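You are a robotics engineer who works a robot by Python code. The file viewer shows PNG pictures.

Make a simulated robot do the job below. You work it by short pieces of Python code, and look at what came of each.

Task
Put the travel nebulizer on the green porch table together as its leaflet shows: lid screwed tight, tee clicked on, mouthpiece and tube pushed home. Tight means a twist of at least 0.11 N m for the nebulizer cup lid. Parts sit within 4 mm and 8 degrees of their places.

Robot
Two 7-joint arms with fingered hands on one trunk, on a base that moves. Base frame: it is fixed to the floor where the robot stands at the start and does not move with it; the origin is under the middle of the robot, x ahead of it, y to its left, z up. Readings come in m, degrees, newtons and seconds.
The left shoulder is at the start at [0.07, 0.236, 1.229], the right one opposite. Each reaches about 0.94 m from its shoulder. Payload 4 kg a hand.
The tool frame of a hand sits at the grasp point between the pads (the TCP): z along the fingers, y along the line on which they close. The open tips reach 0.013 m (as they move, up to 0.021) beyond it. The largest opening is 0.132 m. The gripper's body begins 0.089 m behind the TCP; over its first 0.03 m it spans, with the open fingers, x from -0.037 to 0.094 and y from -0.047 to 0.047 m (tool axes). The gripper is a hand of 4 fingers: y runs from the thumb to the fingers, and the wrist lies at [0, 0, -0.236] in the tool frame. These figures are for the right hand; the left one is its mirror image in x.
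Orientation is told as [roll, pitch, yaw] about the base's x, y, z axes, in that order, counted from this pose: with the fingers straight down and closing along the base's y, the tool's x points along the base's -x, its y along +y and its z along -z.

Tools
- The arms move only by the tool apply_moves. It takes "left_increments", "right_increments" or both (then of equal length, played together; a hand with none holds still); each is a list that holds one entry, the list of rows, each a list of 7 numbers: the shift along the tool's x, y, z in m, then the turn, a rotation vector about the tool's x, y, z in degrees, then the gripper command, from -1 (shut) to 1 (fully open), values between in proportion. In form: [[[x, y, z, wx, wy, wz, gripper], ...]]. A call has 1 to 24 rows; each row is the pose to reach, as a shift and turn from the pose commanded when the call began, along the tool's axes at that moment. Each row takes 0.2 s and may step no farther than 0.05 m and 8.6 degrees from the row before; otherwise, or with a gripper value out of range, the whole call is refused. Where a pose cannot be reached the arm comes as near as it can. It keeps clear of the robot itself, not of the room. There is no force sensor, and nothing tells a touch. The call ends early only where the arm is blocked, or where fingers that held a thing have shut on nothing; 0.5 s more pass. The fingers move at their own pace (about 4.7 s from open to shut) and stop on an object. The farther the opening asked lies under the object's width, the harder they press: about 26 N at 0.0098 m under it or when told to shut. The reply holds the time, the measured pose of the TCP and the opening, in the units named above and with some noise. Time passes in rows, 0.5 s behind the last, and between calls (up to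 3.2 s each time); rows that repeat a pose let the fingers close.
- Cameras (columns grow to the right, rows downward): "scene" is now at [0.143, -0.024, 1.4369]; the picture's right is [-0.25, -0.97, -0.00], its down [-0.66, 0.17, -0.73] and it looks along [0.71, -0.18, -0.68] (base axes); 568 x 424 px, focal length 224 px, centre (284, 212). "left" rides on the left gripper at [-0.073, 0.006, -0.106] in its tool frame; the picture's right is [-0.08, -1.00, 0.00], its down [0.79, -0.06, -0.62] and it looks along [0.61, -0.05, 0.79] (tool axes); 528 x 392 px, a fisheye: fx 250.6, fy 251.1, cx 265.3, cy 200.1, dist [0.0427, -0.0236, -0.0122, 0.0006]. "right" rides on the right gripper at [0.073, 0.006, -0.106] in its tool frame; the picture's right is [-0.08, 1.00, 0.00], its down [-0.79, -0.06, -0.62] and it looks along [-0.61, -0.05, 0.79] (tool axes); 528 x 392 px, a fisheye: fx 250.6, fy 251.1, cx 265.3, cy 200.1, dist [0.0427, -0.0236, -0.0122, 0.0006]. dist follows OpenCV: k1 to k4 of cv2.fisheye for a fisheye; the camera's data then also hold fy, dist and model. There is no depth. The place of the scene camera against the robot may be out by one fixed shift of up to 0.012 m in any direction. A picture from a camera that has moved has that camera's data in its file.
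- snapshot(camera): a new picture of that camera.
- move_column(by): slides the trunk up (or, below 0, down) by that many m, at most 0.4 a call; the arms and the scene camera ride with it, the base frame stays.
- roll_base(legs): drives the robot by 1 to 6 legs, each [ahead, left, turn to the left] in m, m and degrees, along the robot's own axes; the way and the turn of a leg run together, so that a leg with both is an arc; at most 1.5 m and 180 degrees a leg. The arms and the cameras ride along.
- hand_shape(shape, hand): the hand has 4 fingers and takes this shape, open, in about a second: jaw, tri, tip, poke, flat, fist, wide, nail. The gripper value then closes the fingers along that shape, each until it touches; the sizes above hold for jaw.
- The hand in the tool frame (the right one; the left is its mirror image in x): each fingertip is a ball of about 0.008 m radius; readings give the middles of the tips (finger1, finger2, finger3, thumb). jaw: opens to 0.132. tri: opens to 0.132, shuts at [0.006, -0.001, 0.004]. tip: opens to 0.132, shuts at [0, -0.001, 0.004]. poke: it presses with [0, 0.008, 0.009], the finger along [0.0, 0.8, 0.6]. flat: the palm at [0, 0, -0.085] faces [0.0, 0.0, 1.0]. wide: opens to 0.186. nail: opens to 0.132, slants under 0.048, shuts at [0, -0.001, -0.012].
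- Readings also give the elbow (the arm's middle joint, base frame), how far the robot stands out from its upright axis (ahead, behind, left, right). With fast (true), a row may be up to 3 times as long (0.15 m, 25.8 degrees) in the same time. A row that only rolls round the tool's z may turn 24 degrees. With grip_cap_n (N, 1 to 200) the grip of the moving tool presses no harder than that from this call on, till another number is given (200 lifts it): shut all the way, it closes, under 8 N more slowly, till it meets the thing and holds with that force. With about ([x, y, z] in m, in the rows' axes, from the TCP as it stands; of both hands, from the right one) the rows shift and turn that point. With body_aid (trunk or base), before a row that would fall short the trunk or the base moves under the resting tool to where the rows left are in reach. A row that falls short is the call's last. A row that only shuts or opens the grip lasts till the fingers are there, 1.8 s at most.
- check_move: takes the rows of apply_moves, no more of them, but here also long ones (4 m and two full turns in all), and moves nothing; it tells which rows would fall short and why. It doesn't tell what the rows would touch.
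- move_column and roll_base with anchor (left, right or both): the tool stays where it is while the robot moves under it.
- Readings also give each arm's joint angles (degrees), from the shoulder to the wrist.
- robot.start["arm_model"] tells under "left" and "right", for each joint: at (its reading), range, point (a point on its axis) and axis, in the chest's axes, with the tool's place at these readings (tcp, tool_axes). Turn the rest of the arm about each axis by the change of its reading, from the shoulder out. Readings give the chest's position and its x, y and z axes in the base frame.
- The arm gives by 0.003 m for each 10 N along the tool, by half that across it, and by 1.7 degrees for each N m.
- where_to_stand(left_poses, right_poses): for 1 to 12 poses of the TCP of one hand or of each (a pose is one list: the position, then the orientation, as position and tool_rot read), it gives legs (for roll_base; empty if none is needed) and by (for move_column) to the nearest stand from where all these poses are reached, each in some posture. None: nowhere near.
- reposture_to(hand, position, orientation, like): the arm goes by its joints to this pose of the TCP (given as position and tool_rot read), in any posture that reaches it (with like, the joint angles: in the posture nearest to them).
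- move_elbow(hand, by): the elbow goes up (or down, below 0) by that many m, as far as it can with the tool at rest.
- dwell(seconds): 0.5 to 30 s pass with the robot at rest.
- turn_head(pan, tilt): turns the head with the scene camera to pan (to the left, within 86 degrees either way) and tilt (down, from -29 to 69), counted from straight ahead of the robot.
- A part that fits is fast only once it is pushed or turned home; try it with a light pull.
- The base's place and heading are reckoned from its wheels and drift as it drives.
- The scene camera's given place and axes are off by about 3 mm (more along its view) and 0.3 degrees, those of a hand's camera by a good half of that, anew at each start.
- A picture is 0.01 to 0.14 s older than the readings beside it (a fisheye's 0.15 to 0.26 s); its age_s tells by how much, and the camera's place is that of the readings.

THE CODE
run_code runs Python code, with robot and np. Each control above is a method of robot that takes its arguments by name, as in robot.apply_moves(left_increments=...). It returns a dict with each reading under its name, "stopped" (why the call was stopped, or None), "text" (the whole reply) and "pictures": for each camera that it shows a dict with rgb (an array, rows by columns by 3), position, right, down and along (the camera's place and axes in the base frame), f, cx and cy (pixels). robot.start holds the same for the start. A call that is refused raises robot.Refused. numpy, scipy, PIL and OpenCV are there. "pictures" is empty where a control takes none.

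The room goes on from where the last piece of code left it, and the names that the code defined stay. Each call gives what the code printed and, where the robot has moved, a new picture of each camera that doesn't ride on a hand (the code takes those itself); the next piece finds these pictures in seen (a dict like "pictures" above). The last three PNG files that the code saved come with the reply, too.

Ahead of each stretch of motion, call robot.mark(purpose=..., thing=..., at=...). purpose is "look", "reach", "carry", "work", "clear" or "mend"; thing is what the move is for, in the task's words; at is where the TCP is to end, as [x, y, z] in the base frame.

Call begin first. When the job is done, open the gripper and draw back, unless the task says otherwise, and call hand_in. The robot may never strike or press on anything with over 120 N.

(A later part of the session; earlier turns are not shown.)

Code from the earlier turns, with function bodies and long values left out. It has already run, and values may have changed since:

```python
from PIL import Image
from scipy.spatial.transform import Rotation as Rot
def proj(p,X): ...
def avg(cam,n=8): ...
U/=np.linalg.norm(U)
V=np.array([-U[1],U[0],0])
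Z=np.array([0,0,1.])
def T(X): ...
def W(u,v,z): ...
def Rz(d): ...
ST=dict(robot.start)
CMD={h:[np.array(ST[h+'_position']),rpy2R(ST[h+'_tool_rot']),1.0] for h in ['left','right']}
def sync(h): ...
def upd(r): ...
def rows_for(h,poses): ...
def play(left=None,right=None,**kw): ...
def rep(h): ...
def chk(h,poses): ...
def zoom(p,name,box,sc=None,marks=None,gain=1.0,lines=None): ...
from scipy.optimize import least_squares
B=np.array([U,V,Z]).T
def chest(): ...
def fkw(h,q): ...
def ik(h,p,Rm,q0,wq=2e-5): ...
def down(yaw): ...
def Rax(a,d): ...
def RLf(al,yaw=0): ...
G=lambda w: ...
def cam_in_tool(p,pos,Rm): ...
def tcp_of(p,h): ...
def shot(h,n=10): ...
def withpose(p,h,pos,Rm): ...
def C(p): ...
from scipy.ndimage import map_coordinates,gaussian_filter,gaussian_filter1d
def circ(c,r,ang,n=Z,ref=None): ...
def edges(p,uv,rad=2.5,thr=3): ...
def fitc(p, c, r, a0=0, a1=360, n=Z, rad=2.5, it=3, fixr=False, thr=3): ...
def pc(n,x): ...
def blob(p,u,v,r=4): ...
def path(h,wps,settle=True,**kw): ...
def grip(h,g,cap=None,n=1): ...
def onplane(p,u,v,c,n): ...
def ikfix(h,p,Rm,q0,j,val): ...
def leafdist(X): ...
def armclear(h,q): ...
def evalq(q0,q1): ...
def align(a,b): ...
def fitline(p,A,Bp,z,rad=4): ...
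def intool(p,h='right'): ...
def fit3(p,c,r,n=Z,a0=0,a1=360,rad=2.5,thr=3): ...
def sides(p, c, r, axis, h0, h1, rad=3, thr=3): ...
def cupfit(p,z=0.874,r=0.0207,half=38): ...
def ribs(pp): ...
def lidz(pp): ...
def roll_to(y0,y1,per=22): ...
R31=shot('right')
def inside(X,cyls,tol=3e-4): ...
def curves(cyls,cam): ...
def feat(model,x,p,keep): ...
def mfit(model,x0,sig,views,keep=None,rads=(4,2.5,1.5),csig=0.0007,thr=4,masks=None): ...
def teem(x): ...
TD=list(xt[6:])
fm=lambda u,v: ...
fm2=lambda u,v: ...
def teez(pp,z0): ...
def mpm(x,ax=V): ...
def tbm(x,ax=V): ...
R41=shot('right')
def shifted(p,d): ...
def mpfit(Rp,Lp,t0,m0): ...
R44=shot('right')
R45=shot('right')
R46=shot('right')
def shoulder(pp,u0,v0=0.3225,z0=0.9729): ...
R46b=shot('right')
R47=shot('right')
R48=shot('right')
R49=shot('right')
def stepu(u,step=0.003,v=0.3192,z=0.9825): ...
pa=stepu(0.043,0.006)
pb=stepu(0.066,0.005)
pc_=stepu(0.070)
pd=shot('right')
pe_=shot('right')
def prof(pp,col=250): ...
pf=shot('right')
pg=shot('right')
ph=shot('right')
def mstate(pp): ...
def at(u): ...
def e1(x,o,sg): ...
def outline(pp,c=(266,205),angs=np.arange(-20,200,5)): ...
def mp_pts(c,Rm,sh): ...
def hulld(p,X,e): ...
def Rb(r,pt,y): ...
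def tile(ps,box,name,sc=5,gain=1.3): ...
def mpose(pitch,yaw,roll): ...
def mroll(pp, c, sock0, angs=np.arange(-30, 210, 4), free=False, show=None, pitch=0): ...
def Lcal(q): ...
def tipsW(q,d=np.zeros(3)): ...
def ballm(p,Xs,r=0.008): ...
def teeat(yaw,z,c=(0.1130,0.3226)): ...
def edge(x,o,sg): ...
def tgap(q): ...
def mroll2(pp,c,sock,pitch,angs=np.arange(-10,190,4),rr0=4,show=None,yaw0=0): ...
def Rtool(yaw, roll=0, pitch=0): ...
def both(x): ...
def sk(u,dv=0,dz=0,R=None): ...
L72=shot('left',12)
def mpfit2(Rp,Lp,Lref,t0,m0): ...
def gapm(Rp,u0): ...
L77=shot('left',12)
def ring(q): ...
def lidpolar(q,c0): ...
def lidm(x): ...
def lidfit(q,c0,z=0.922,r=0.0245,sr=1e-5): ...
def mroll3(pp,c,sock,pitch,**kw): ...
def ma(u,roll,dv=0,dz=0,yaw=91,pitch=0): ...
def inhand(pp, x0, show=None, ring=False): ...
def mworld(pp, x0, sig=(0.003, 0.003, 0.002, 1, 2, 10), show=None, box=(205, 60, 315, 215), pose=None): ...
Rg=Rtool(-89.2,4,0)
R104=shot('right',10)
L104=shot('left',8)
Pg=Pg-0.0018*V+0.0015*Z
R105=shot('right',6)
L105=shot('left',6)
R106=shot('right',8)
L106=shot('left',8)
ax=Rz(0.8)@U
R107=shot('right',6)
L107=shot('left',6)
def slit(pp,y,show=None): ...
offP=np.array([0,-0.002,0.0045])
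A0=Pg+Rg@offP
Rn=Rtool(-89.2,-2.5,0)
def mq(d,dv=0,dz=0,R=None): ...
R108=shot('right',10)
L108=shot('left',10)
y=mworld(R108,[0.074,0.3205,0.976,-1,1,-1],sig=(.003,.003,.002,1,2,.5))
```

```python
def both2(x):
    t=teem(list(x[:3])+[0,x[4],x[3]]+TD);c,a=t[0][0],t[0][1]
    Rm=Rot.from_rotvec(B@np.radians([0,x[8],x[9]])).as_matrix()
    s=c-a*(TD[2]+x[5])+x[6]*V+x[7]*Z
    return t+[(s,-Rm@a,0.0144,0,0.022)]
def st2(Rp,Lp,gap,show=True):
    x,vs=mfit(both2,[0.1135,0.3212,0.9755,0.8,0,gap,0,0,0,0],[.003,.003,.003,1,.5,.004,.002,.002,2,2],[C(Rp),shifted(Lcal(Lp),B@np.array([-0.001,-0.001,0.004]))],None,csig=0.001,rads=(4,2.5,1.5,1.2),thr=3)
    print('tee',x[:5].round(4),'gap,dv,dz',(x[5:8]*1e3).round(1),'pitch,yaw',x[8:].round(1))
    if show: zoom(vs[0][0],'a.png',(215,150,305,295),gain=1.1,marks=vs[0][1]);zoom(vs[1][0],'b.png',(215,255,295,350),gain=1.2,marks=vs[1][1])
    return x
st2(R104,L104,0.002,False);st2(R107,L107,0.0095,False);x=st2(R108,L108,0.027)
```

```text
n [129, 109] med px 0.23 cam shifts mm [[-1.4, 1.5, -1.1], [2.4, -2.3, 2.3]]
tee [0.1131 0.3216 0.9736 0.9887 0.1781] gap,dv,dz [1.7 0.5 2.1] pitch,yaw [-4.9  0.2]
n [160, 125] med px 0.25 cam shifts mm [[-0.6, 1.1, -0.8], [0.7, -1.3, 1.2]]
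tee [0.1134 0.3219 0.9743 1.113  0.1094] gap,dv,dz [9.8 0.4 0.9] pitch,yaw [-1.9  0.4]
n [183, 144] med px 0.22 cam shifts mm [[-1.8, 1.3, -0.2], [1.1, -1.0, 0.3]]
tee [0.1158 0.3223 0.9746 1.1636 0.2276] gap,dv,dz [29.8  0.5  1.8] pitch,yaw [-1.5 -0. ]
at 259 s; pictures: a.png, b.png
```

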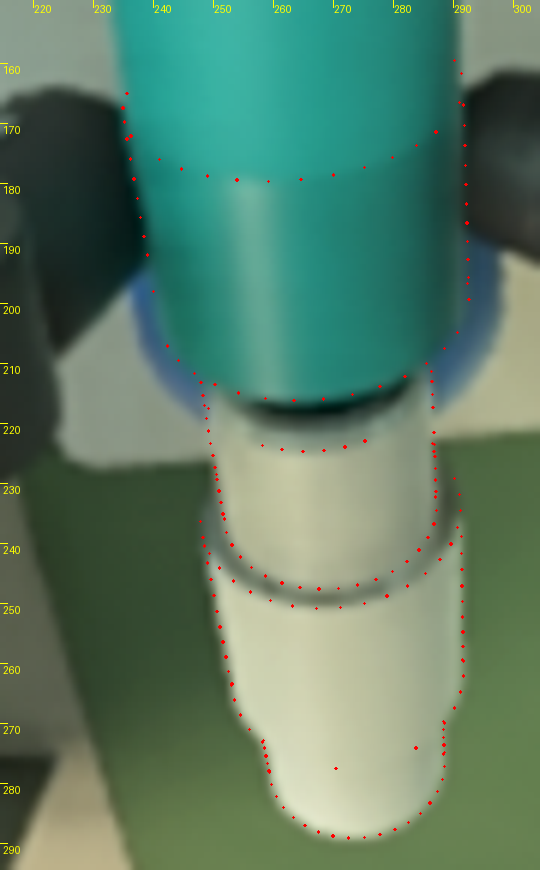

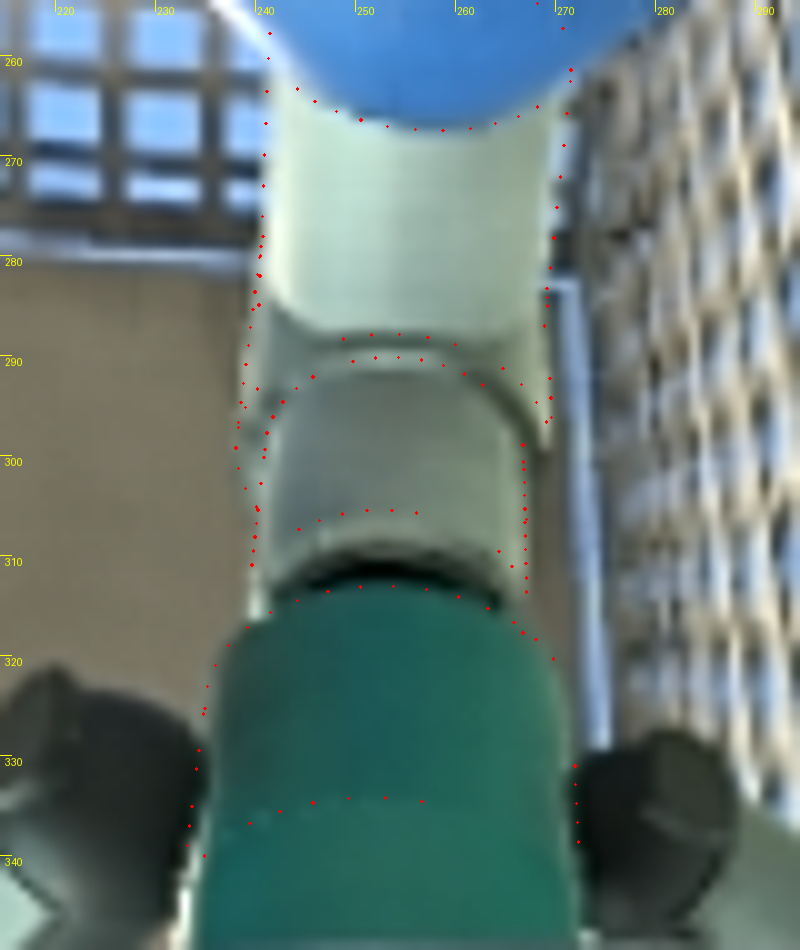

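```python
dz=-0.0006
robot.mark(purpose='work',thing='mouthpiece',at=list(map(float,mq(0.002,0,dz)[0])))
play(right=[mq(d,0,dz) for d in (-0.021,-0.0175,-0.014,-0.010,-0.006,-0.003,-0.0021,-0.002)])
R109=shot('right',8);L109=shot('left',8);print(tgap(L109),ring(L109));x=st2(R109,L109,0.005)
```

```text
right t 261.4 T [0.0832 0.322  0.9792] err mm [ 0.4  0.6 -0.9] rot err [-0.1   0.44 -0.23] w 0.0241 q [102.0, 3.6, -116.5, 67.0, -69.3, 18.9, 154.0] elbow [0.284  0.1094 1.3677]
right cmd [0.0828 0.3214 0.9801] cam-cmd [ 0.6  1.8 -1.1] [-0.46  0.14 -0.28] read-cmd [ 0.4  0.6 -0.9]
left cmd [0.055  0.3217 0.86  ] cam-cmd [-0.8  0.   1.5] [-0.64 -0.21 -0.03] read-cmd [ 0.1 -1.   2. ]
('stem edge', np.float64(267.55), 'bar edge', np.float64(287.8)) (np.float64(287.8), np.float64(309.8), np.float64(22.0))
n [147, 121] med px 0.30 cam shifts mm [[-1.0, 1.0, -0.8], [1.3, -1.4, 1.2]]
tee [ 0.1135  0.3221  0.9739  0.8775 -0.1213] gap,dv,dz [4.3 0.  1. ] pitch,yaw [-0.5  0.1]
at 261 s; pictures: scene, a.png, b.png
```

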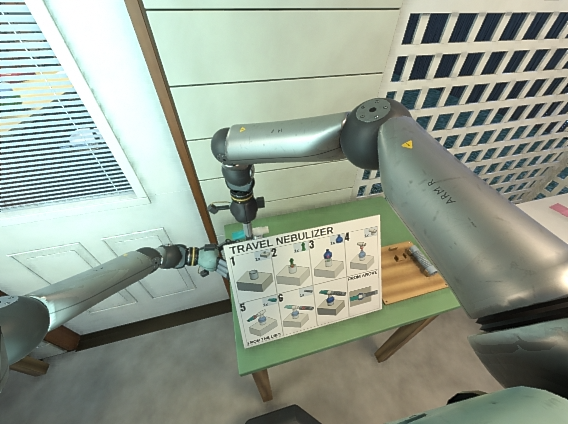

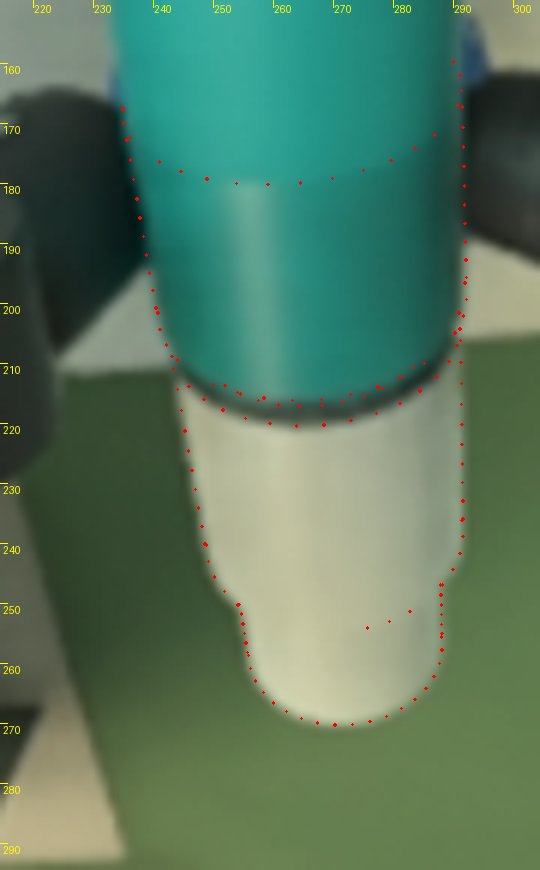

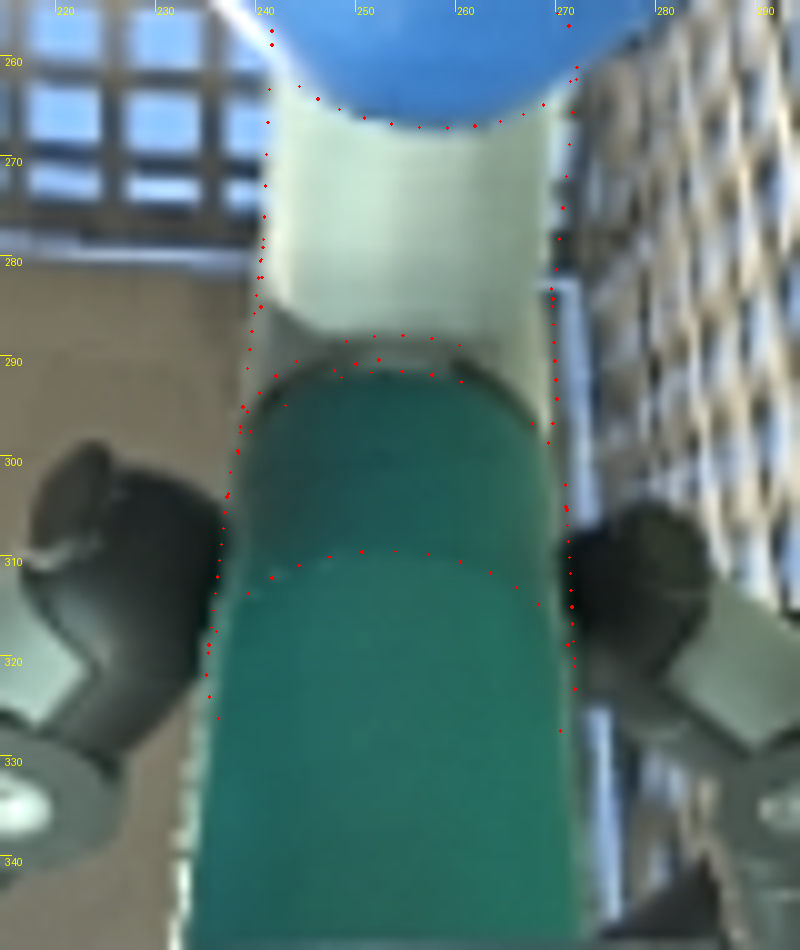

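```python
play(right=[mq(d,0,dz) for d in (0.0005,0.0021,0.0022)])
R110=shot('right',8);L110=shot('left',10);print(tgap(L110),ring(L110))
tile([R109,R110],(215,170,305,250),'a.png',sc=7)
tile([L109,L110],(225,270,285,330),'b.png',sc=10)
```

```text
right t 262.1 T [0.0862 0.321  0.9792] err mm [-0.8 -0.4 -0.9] rot err [-0.1   0.44 -0.23] w 0.0241 q [102.1, 4.2, -116.4, 67.6, -69.3, 18.6, 154.0] elbow [0.2902 0.1112 1.366 ]
right cmd [0.087  0.3214 0.9801] cam-cmd [-0.7  1.3 -0.1] [-0.36  0.25 -0.24] read-cmd [-0.8 -0.4 -0.9]
left cmd [0.055  0.3217 0.86  ] cam-cmd [-0.8  0.   1.5] [-0.64 -0.21 -0.03] read-cmd [ 0.1 -1.   2. ]
('stem edge', np.float64(267.35), 'bar edge', np.float64(288.05)) (np.float64(288.25), np.float64(306.7), np.float64(18.45))
at 262 s; pictures: scene, a.png, b.png
```

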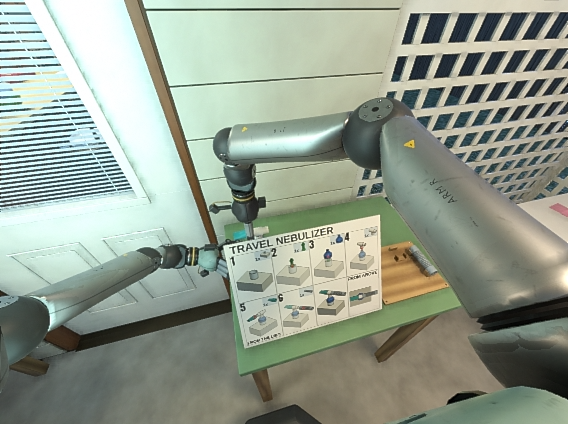

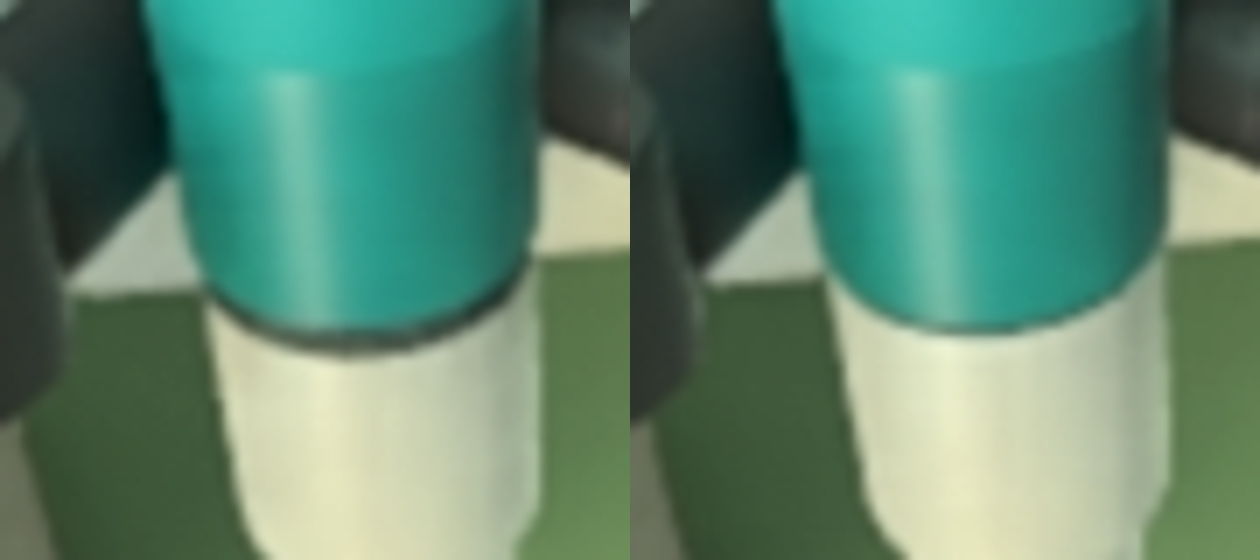

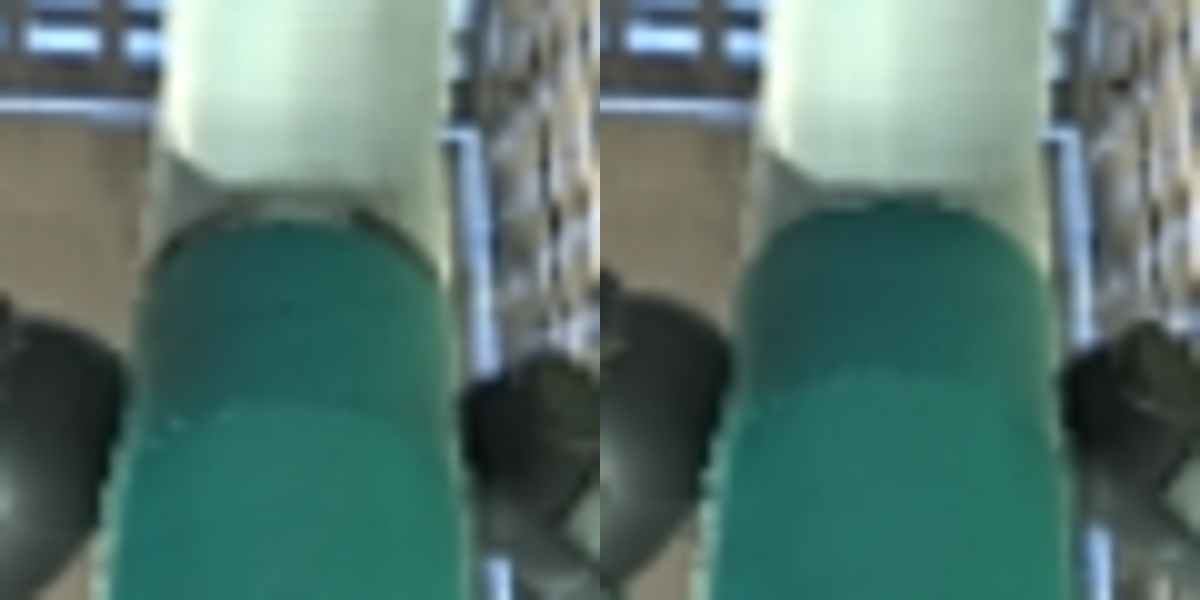

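```python
Rs=[R110];Ls=[L110]
for d in (0.0040,0.0058):
    play(right=[mq(d-0.0001,0,dz),mq(d,0,dz)])
    Rs.append(shot('right',8));Ls.append(shot('left',10));print(tgap(Ls[-1]),ring(Ls[-1]))
R111,R112=Rs[1:];L111,L112=Ls[1:]
tile(Rs,(225,170,305,250),'a.png',sc=6)
tile(Ls,(225,270,285,330),'b.png',sc=8)
```

```text
right t 262.7 T [0.0866 0.3221 0.9796] err mm [-2.2  0.6 -0.5] rot err [-0.04  0.36 -0.13] w 0.0241 q [102.1, 4.5, -116.4, 67.8, -69.3, 18.6, 153.9] elbow [0.2912 0.1095 1.3683]
right cmd [0.0888 0.3214 0.9801] cam-cmd [-2.2  0.  -2.4] [-0.47  0.32 -0.24] read-cmd [-2.2  0.6 -0.5]
left cmd [0.055  0.3217 0.86  ] cam-cmd [-0.8 -0.   1.8] [-0.63 -0.24 -0.05] read-cmd [ 0.1 -1.   2.3]
('stem edge', np.float64(266.8), 'bar edge', np.float64(287.75)) (np.float64(287.85), np.float64(306.3), np.float64(18.45))
right t 263.2 T [0.0887 0.3225 0.9811] err mm [-1.9  1.   1. ] rot err [ 0.04  0.42 -0.13] w 0.0242 q [102.1, 4.7, -116.3, 68.1, -69.2, 18.5, 153.9] elbow [0.2918 0.1099 1.3687]
right cmd [0.0906 0.3215 0.9801] cam-cmd [-2.3  0.4 -0.2] [-0.33  0.28 -0.15] read-cmd [-1.9  1.   1. ]
left cmd [0.055  0.3217 0.86  ] cam-cmd [-1.9 -0.4  2.9] [-0.59 -0.36 -0.04] read-cmd [-1.7 -1.3  3.2]
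('stem edge', np.float64(266.6), 'bar edge', np.float64(287.35)) (np.float64(287.45), np.float64(306.05), np.float64(18.6))
at 263 s; pictures: scene, a.png, b.png
```

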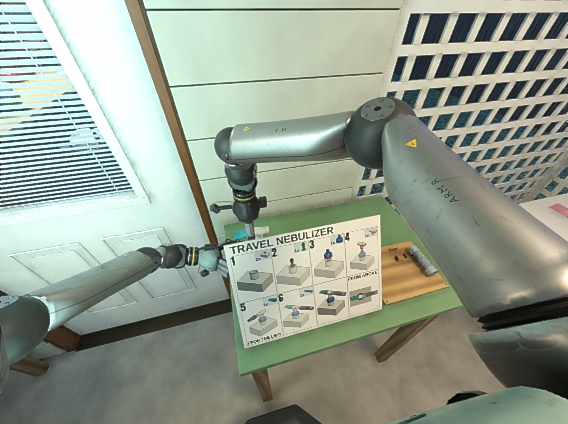

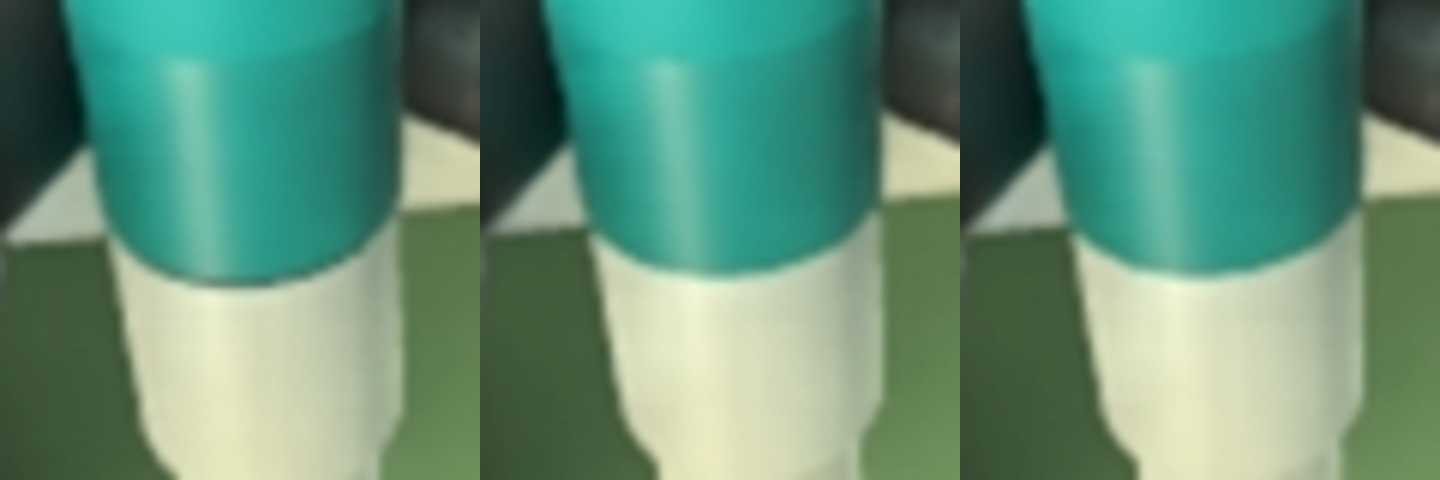

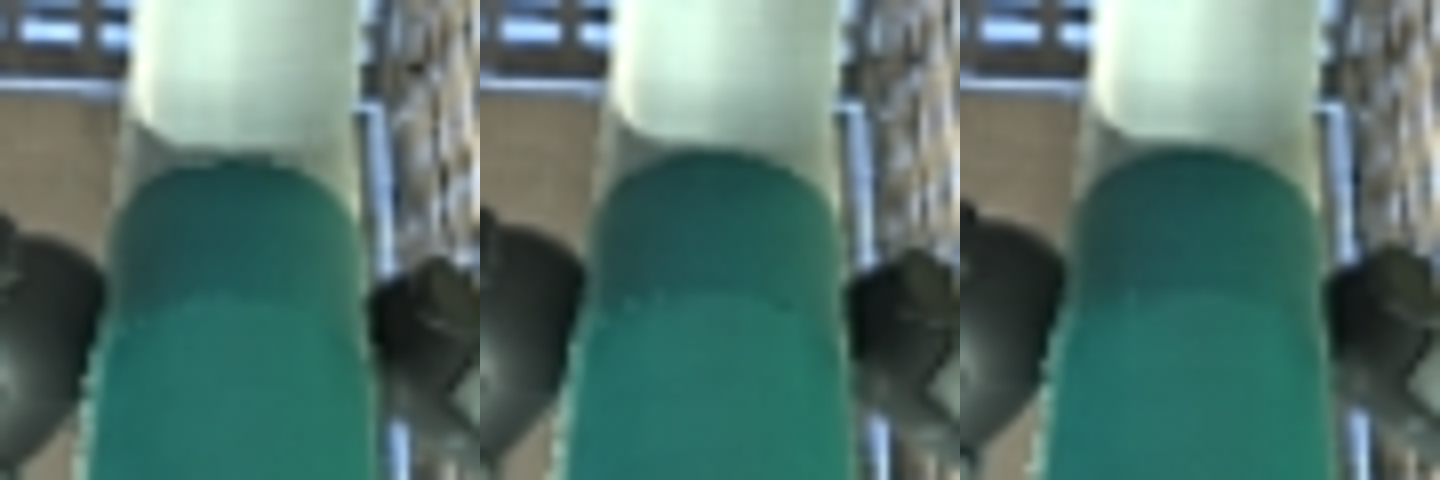

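```python
n0=mq(0.003,0,dz)
robot.mark(purpose='clear',thing='mouthpiece',at=list(map(float,n0[0])))
play(right=[mq(0.0045,0,dz),n0,(n0[0],n0[1],G(0.040))])
R113=shot('right',10);L113=shot('left',12);print(tgap(L113),ring(L113))
tile([R104,R112,R113],(215,70,305,250),'a.png',sc=5)
tile([L77,L112,L113],(225,270,285,330),'b.png',sc=8)
st2(R113,L113,0.0005,False)
```

```text
right t 265.0 T [0.0874 0.3215 0.9794] err mm [-0.4  0.  -0.7] rot err [-0.1   0.44 -0.23] w 0.0405 q [102.1, 4.4, -116.2, 67.8, -69.4, 18.5, 154.0] elbow [0.2879 0.11   1.3685]
right cmd [0.0878 0.3214 0.9801] cam-cmd [-0.6  1.6  0.4] [-0.44  0.13 -0.2 ] read-cmd [-0.4  0.  -0.7]
left cmd [0.055  0.3217 0.86  ] cam-cmd [-0.3 -0.3  2.9] [-0.59 -0.18  0.11] read-cmd [-0.2 -0.6  1.1]
('stem edge', np.float64(267.55), 'bar edge', np.float64(288.2)) (np.float64(288.25), np.float64(306.0), np.float64(17.75))
n [129, 110] med px 0.22 cam shifts mm [[-0.8, 0.8, -0.6], [1.3, -1.3, 0.9]]
tee [0.1128 0.3223 0.974  1.2897 0.1931] gap,dv,dz [0.9 0.2 0.6] pitch,yaw [-1.8 -0.2]
at 265 s; pictures: scene, a.png, b.png
```

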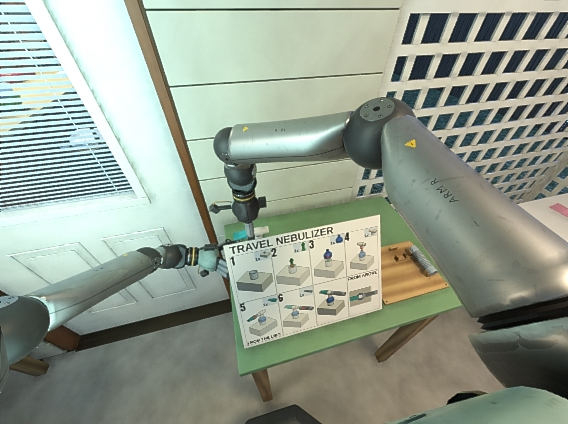

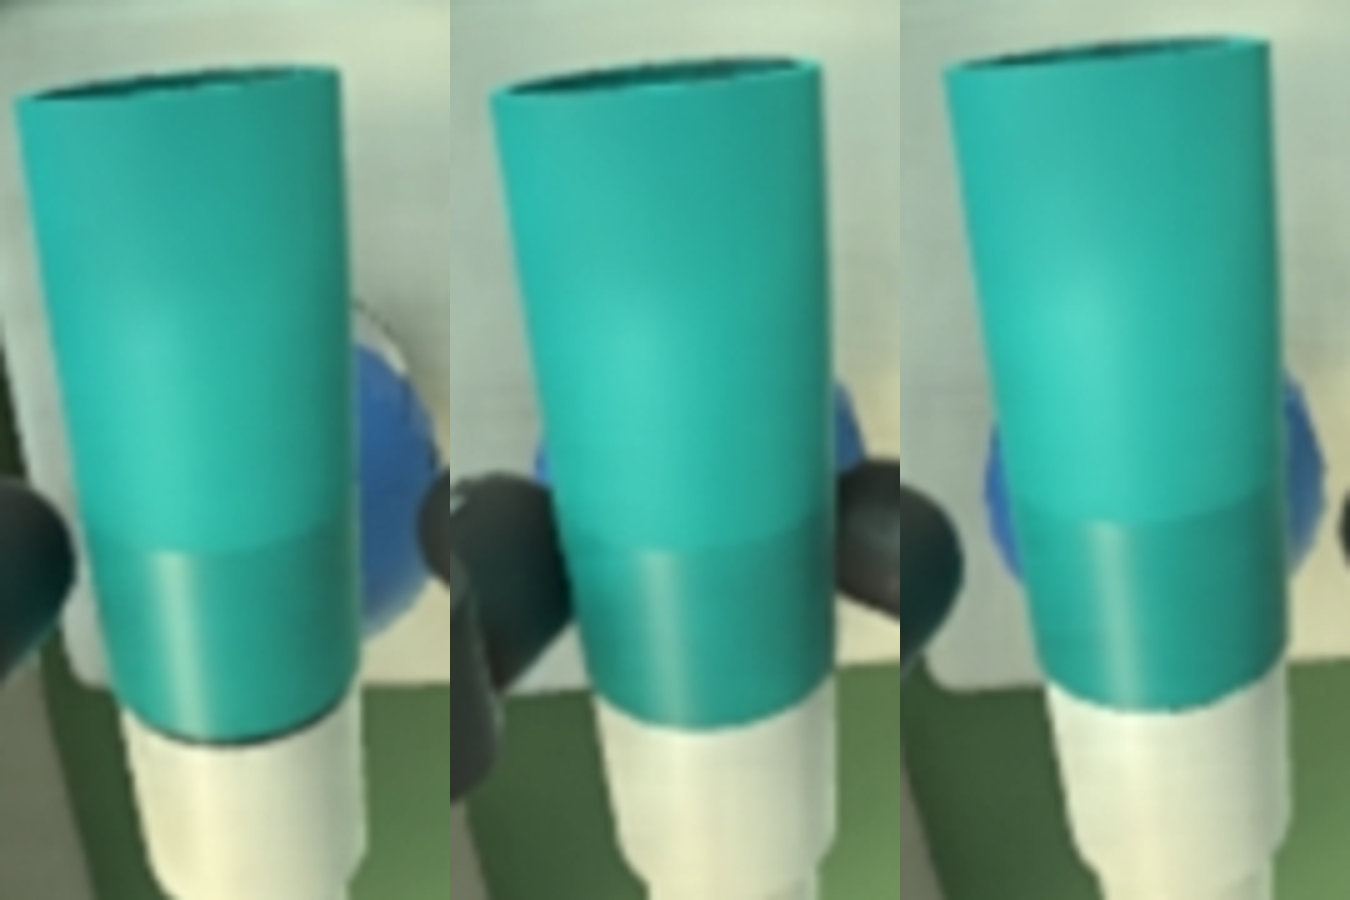

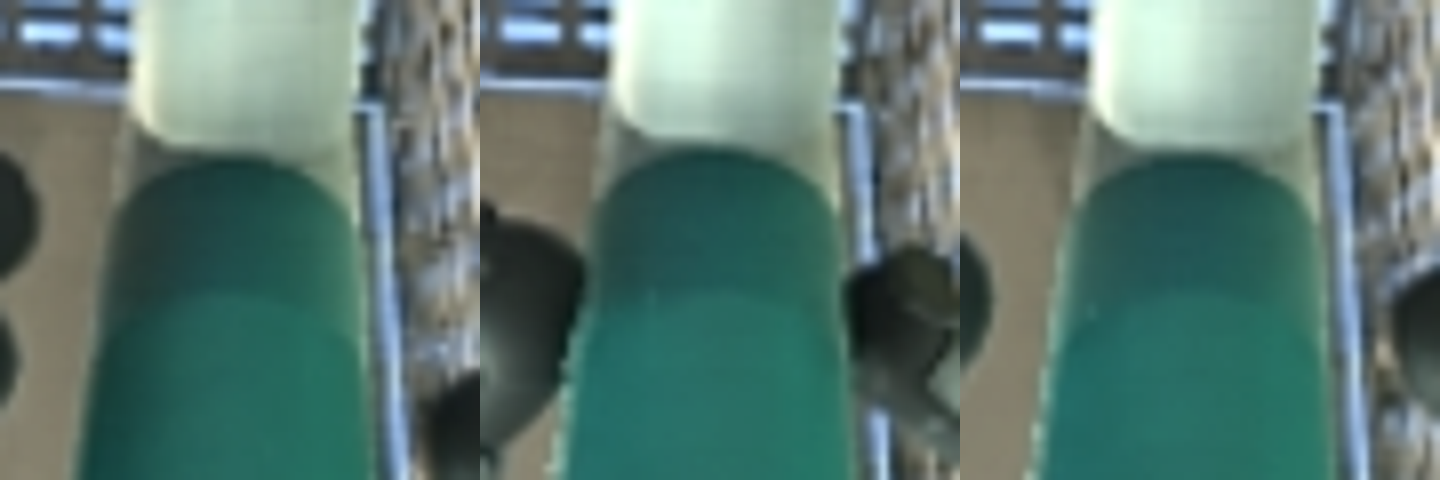

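```python
def tile2(rows,box,name,sc=4,gain=1.3):
    ims=[]
    for r in rows: tile(r,box,name,sc,gain);ims.append(np.array(Image.open(name)))
    Image.fromarray(np.vstack(ims)).save(name)
tile2([[R44,R45,R46,R46b,R47],[R48,R49,pa,pb,pc_],[pd,pe_,pf,pg,ph]],(215,95,300,160),'a.png',sc=4)
for nm in ['R44','R45','R46','R47','R48','R49','pa','pb','pc_','pd','pe_','pf','pg','ph']:
    q=globals()[nm];u=T(q['cmd'][0])[0];print(nm,round(u+0.031,4),end=' ');mstate(q)
```

```text
R44 0.093 tip 227.0 sock 132.2 far shoulder 39.6
R45 0.1052 tip 226.95 sock 134.0 far shoulder 59.2
R46 0.0978 tip 226.7 sock 132.4 far shoulder 56.05
R47 0.1062 tip 227.05 sock 134.6 far shoulder 59.65
R48 0.1013 tip 226.9 sock 134.15 far shoulder 59.1
R49 0.1002 tip 226.75 sock 133.75 far shoulder 58.65
pa 0.074 tip 226.75 sock 132.45 far shoulder 35.7
pb 0.097 tip 226.65 sock 133.2 far shoulder 46.7
pc_ 0.101 tip 226.7 sock 133.1 far shoulder 56.65
pd 0.1088 tip 227.3 sock 134.95 far shoulder 60.2
pe_ 0.0982 tip 226.7 sock 132.8 far shoulder 57.45
pf 0.0972 tip 226.7 sock 132.65 far shoulder 52.35
pg 0.107 tip 226.95 sock 134.95 far shoulder 59.85
ph 0.101 tip 226.6 sock 134.35 far shoulder 58.9
at 265 s; pictures: a.png
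```

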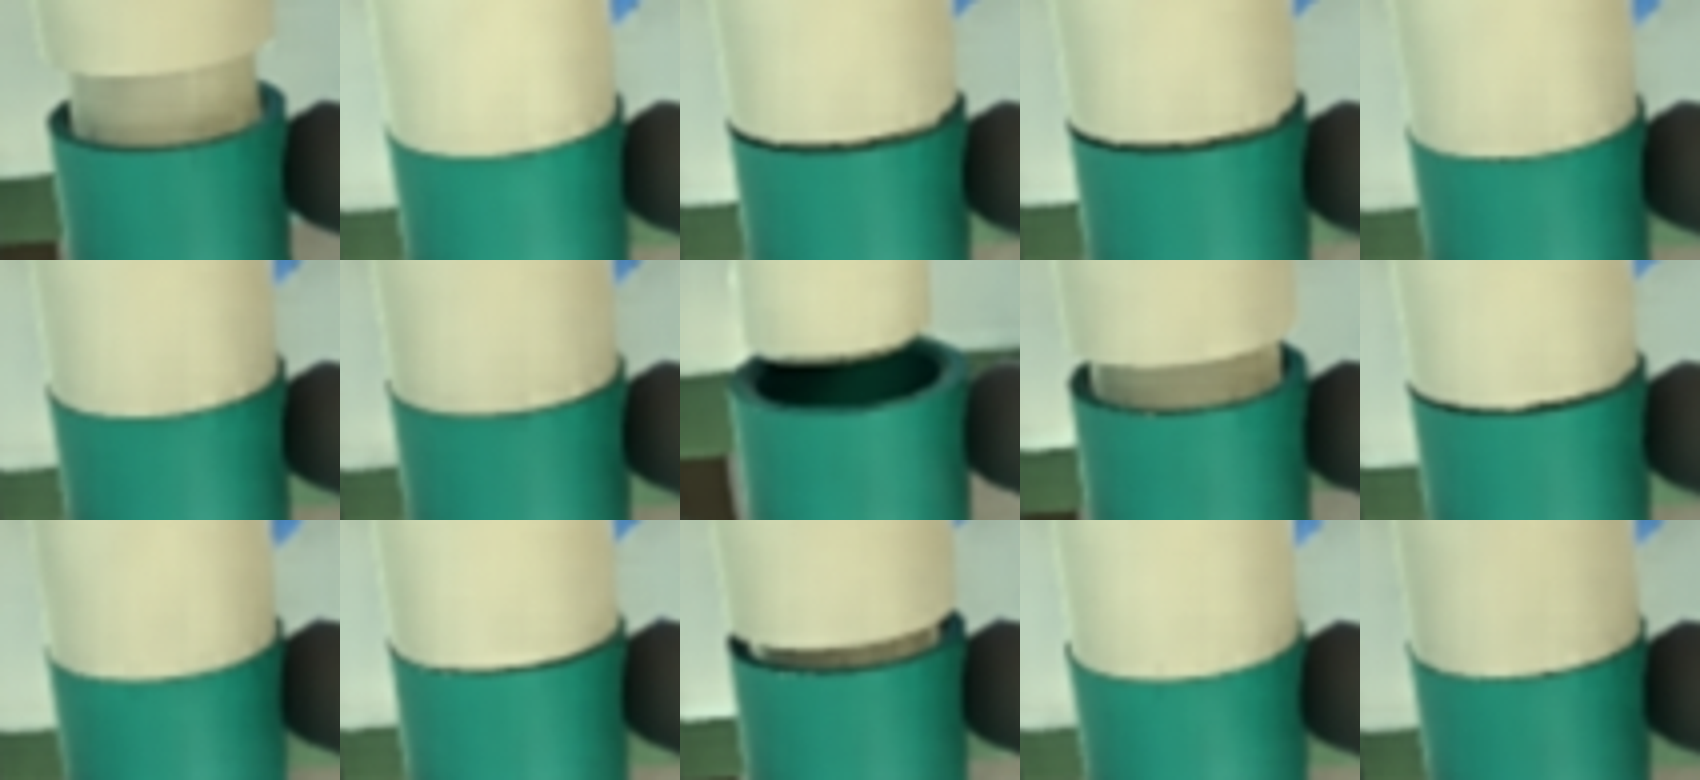

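```python
mk=[W(u,v,0.847) for u in (0.55,0.56,0.57,0.58) for v in (0.142,0.188)]+[W(0.66,v,0.848) for v in (0.11,0.165,0.22)]
zoom(C(R41),'a.png',(60,0,400,260),marks=mk,gain=1.1)
zoom(C(R31),'b.png',(100,0,460,300),marks=mk,gain=1.1)
S70=avg('scene',16);zoom(S70,'s.png',(375,235,455,310),marks=mk)
```

```text
at 265 s; pictures: a.png, b.png, s.png
```

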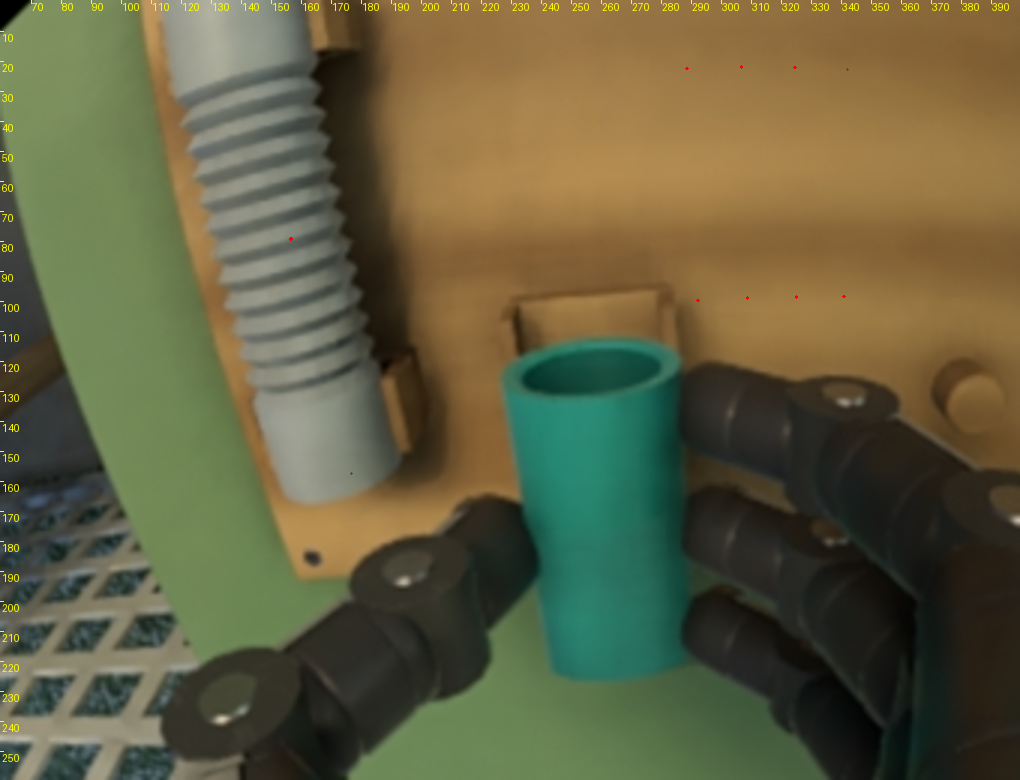

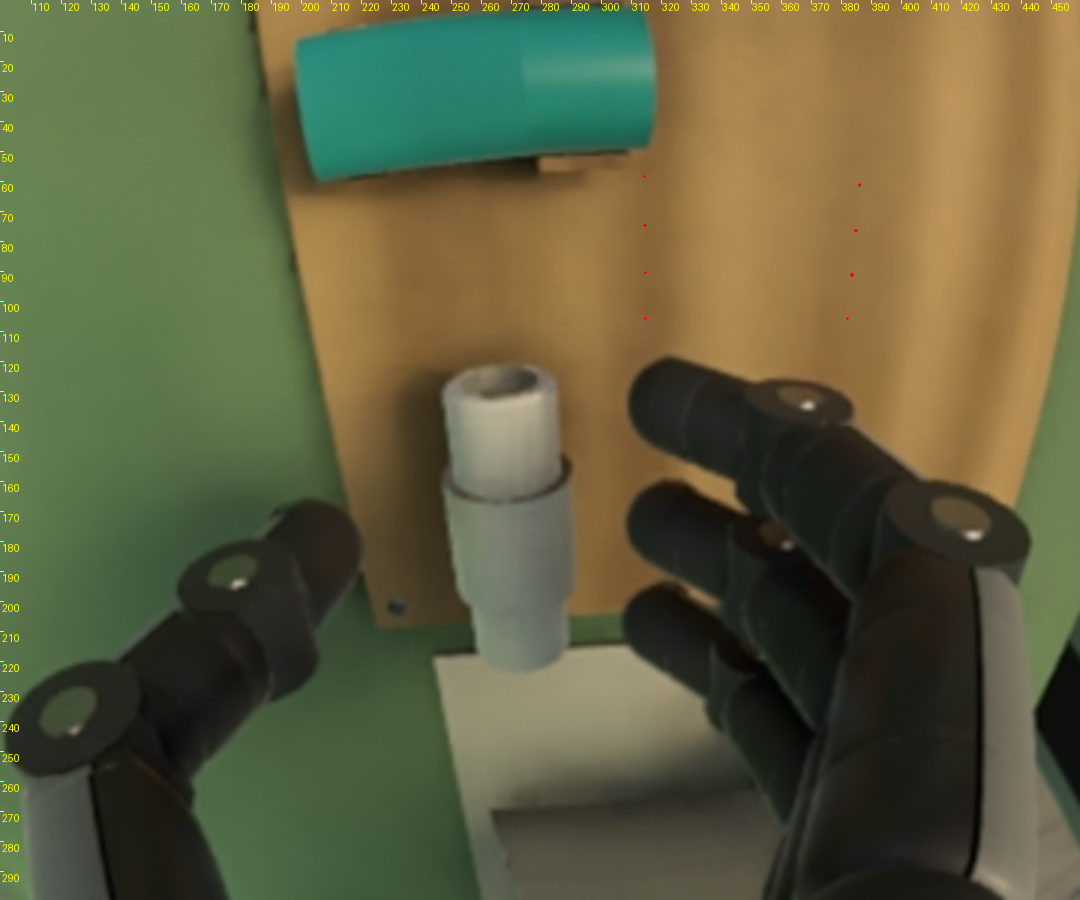

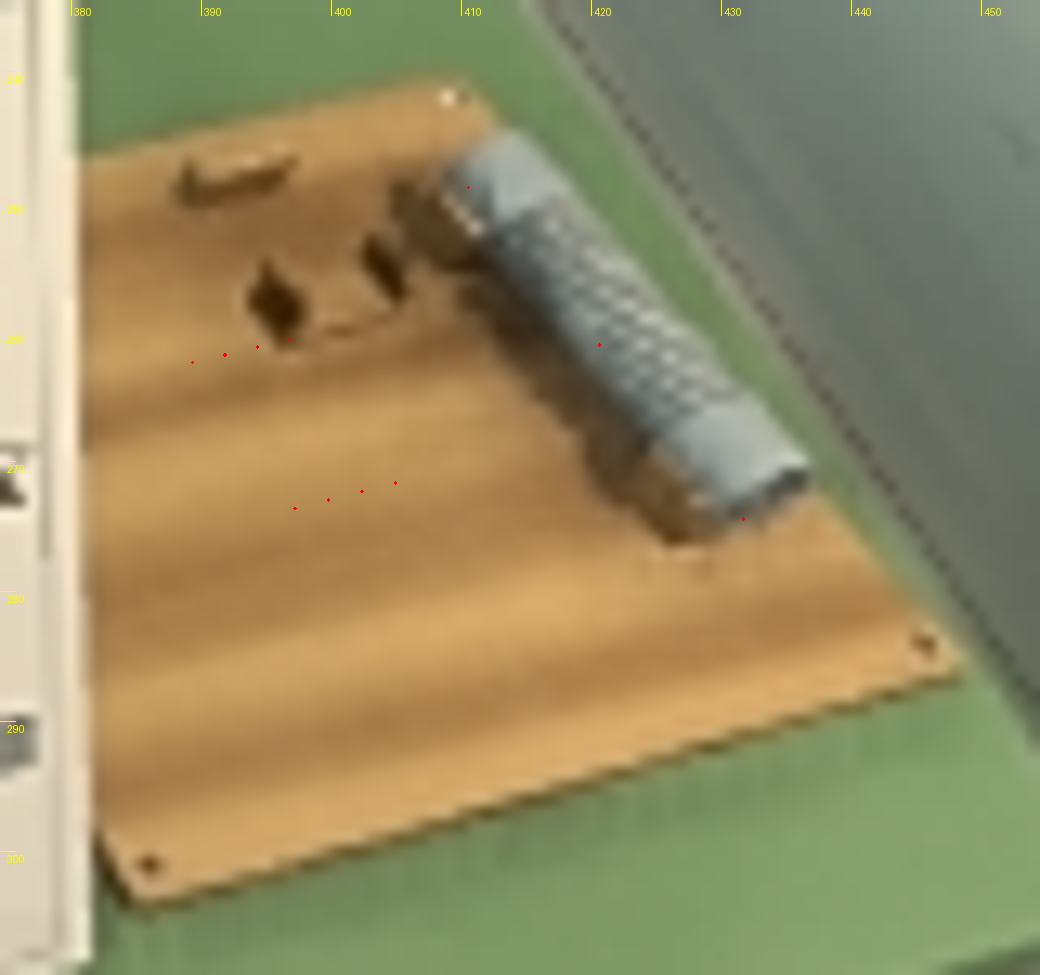

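```python
y=mworld(R113,[0.0985,0.3215,0.975,-2,1,-1],sig=(.003,.003,.002,1,2,.5));slit(R113,y)
c0=CMD['right'][0].copy();Pl=W(0.052,0.323,1.012)
robot.mark(purpose='clear',thing='mouthpiece',at=list(map(float,Pl)))
play(right=path('right',[(c0+0.018*Z-0.006*U,None,G(0.042)),(Pl,down(-89.2))],step=0.016))
R114=shot('right',20);L114=shot('left',8);print(tgap(L114),ring(L114))
y=mworld(R114,[0.0985,0.3215,0.975,-2,1,-1],sig=(.004,.003,.003,1,2,.5),show='a.png',box=(215,120,315,250));slit(R114,y)
zoom(R114,'b.png',(225,120,300,175),gain=1.2)
```

```text
sock [0.0983 0.3214 0.9759] pitch,yaw,roll [-3.5  1.3 -1. ] n 141 cost 26.3
slope -0.0903 roll 6.0 per deg 0.0019
right t 266.5 T [0.0523 0.3235 1.0117] err mm [ 0.3  0.5 -0.3] rot err [ 0.18  0.41 -0.23] w 0.0424 q [103.7, -2.6, -115.8, 58.3, -73.9, 25.5, 151.0] elbow [0.2456 0.1041 1.3792]
right cmd [0.052 0.323 1.012] cam-cmd [0.7 1.3 0.4] [-0.21  0.3  -0.28] read-cmd [ 0.3  0.5 -0.3]
left cmd [0.055  0.3217 0.86  ] cam-cmd [-0.3 -0.4  2.9] [-0.59 -0.2   0.11] read-cmd [-0.2 -0.6  1.1]
('stem edge', np.float64(267.3), 'bar edge', np.float64(288.1)) (np.float64(288.15), np.float64(305.7), np.float64(17.55))
sock [0.1    0.3207 0.9748] pitch,yaw,roll [-3.4  1.1 -0.8] n 99 cost 22.1
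slope -0.0587 roll 5.0 per deg 0.0045
at 267 s; pictures: scene, a.png, b.png
```

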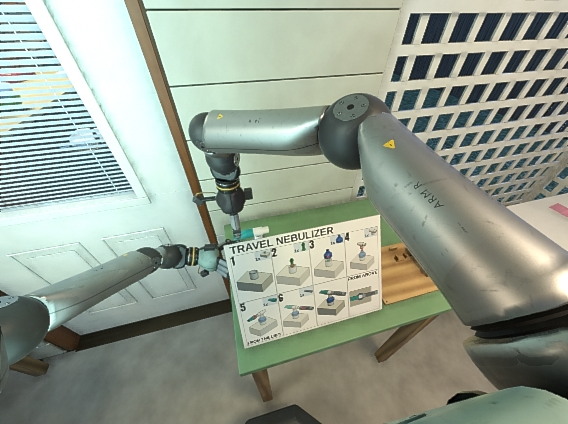

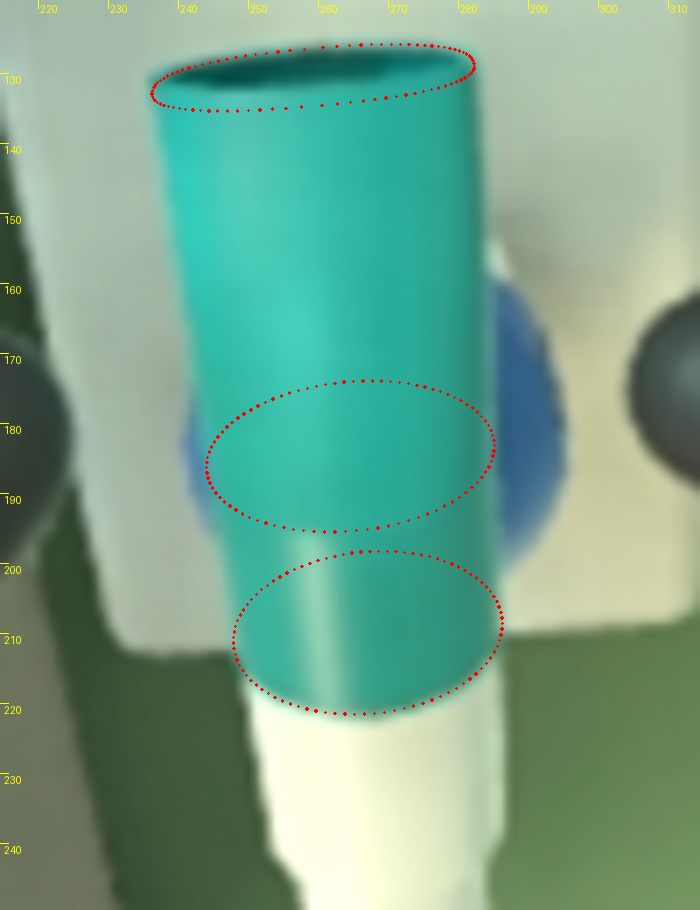

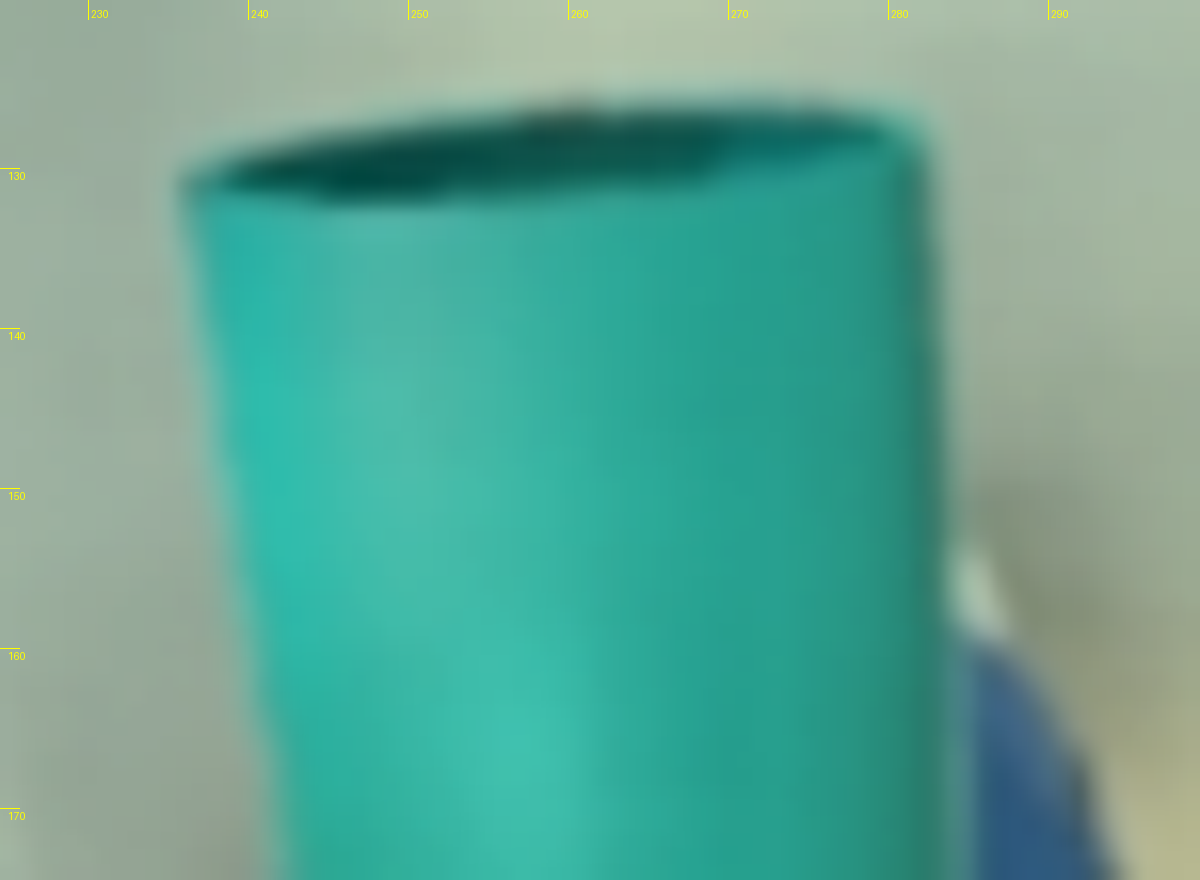

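```python
def bore(pp,y,show=None):
    p=C(pp);a=pp['rgb'].astype(float);a=0.3*a[...,0]+0.6*a[...,1]+0.1*a[...,2];t=np.linspace(0,2*np.pi,120,endpoint=False)
    def X(z): return W(*y[:3])+np.c_[np.full(120,-z[0]),z[4]+z[1]*np.cos(t),z[2]*np.sin(t)]@mpose(-2.3,y[4],z[3]).T
    z=np.array([0.062,0.0135,0.0045,0,0]);m=proj(p,X(z));c=m.mean(0);hw=np.ptp(m[:,0])/2-3;e=[]
    for x_ in np.arange(c[0]-hw,c[0]+hw,1):
        y0=c[1]-0.08*(x_-c[0]);ys=np.arange(y0-9,y0+9,.1);v=gaussian_filter1d(map_coordinates(a,[ys,np.full_like(ys,x_)],order=1),5);i=40+v[40:-40].argmin();d=np.gradient(v)
        e+=[(x_,ys[i+d[i:i+50].argmax()]),(x_,ys[max(i-50,0)+d[max(i-50,0):i].argmin()])]
    e=np.array(e);s=least_squares(lambda z:np.r_[hulld(p,X(z),e)/0.4,(z[1]-0.0135)/0.0005,z[4]/0.0002],z,x_scale=[.001,.001,.001,1,.001],loss='soft_l1');print('L,a,b,roll,off',s.x.round(4),round(s.cost,1))
    if show: zoom(p,show,(int(c[0])-38,int(c[1])-15,int(c[0])+38,int(c[1])+15),marks=X(s.x),gain=1.2)
    return s.x
bore(R114,y,'a.png')
for q,u in ((R104,0.098),(R107,0.090),(R112,0.101),(R113,0.0985)):
    yy=mworld(q,[u,0.3205,0.975,-1,1,-3],sig=(.003,.003,.002,1,2,.5));bore(q,yy)
```

```text
L,a,b,roll,off [ 0.0625  0.0133  0.0046  1.937  -0.0001] 4.7
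sock [0.0975 0.3206 0.9767] pitch,yaw,roll [-3.5  1.7 -3.1] n 136 cost 25.0
L,a,b,roll,off [ 0.0619  0.0141  0.0043 -0.1611  0.    ] 54.2
sock [0.0893 0.321  0.9767] pitch,yaw,roll [-2.5  1.2 -3. ] n 138 cost 19.7
L,a,b,roll,off [ 0.0618  0.0142  0.0045 -2.1008 -0.    ] 9.2
sock [0.1028 0.3212 0.976 ] pitch,yaw,roll [-0.9  1.2 -2.9] n 136 cost 24.4
L,a,b,roll,off [ 0.0616  0.0137  0.0055  2.1484 -0.    ] 4.6
sock [0.0983 0.3214 0.9758] pitch,yaw,roll [-3.4  1.2 -3. ] n 142 cost 28.7
L,a,b,roll,off [0.0619 0.0146 0.0046 5.4675 0.    ] 78.6
at 267 s; pictures: a.png
```

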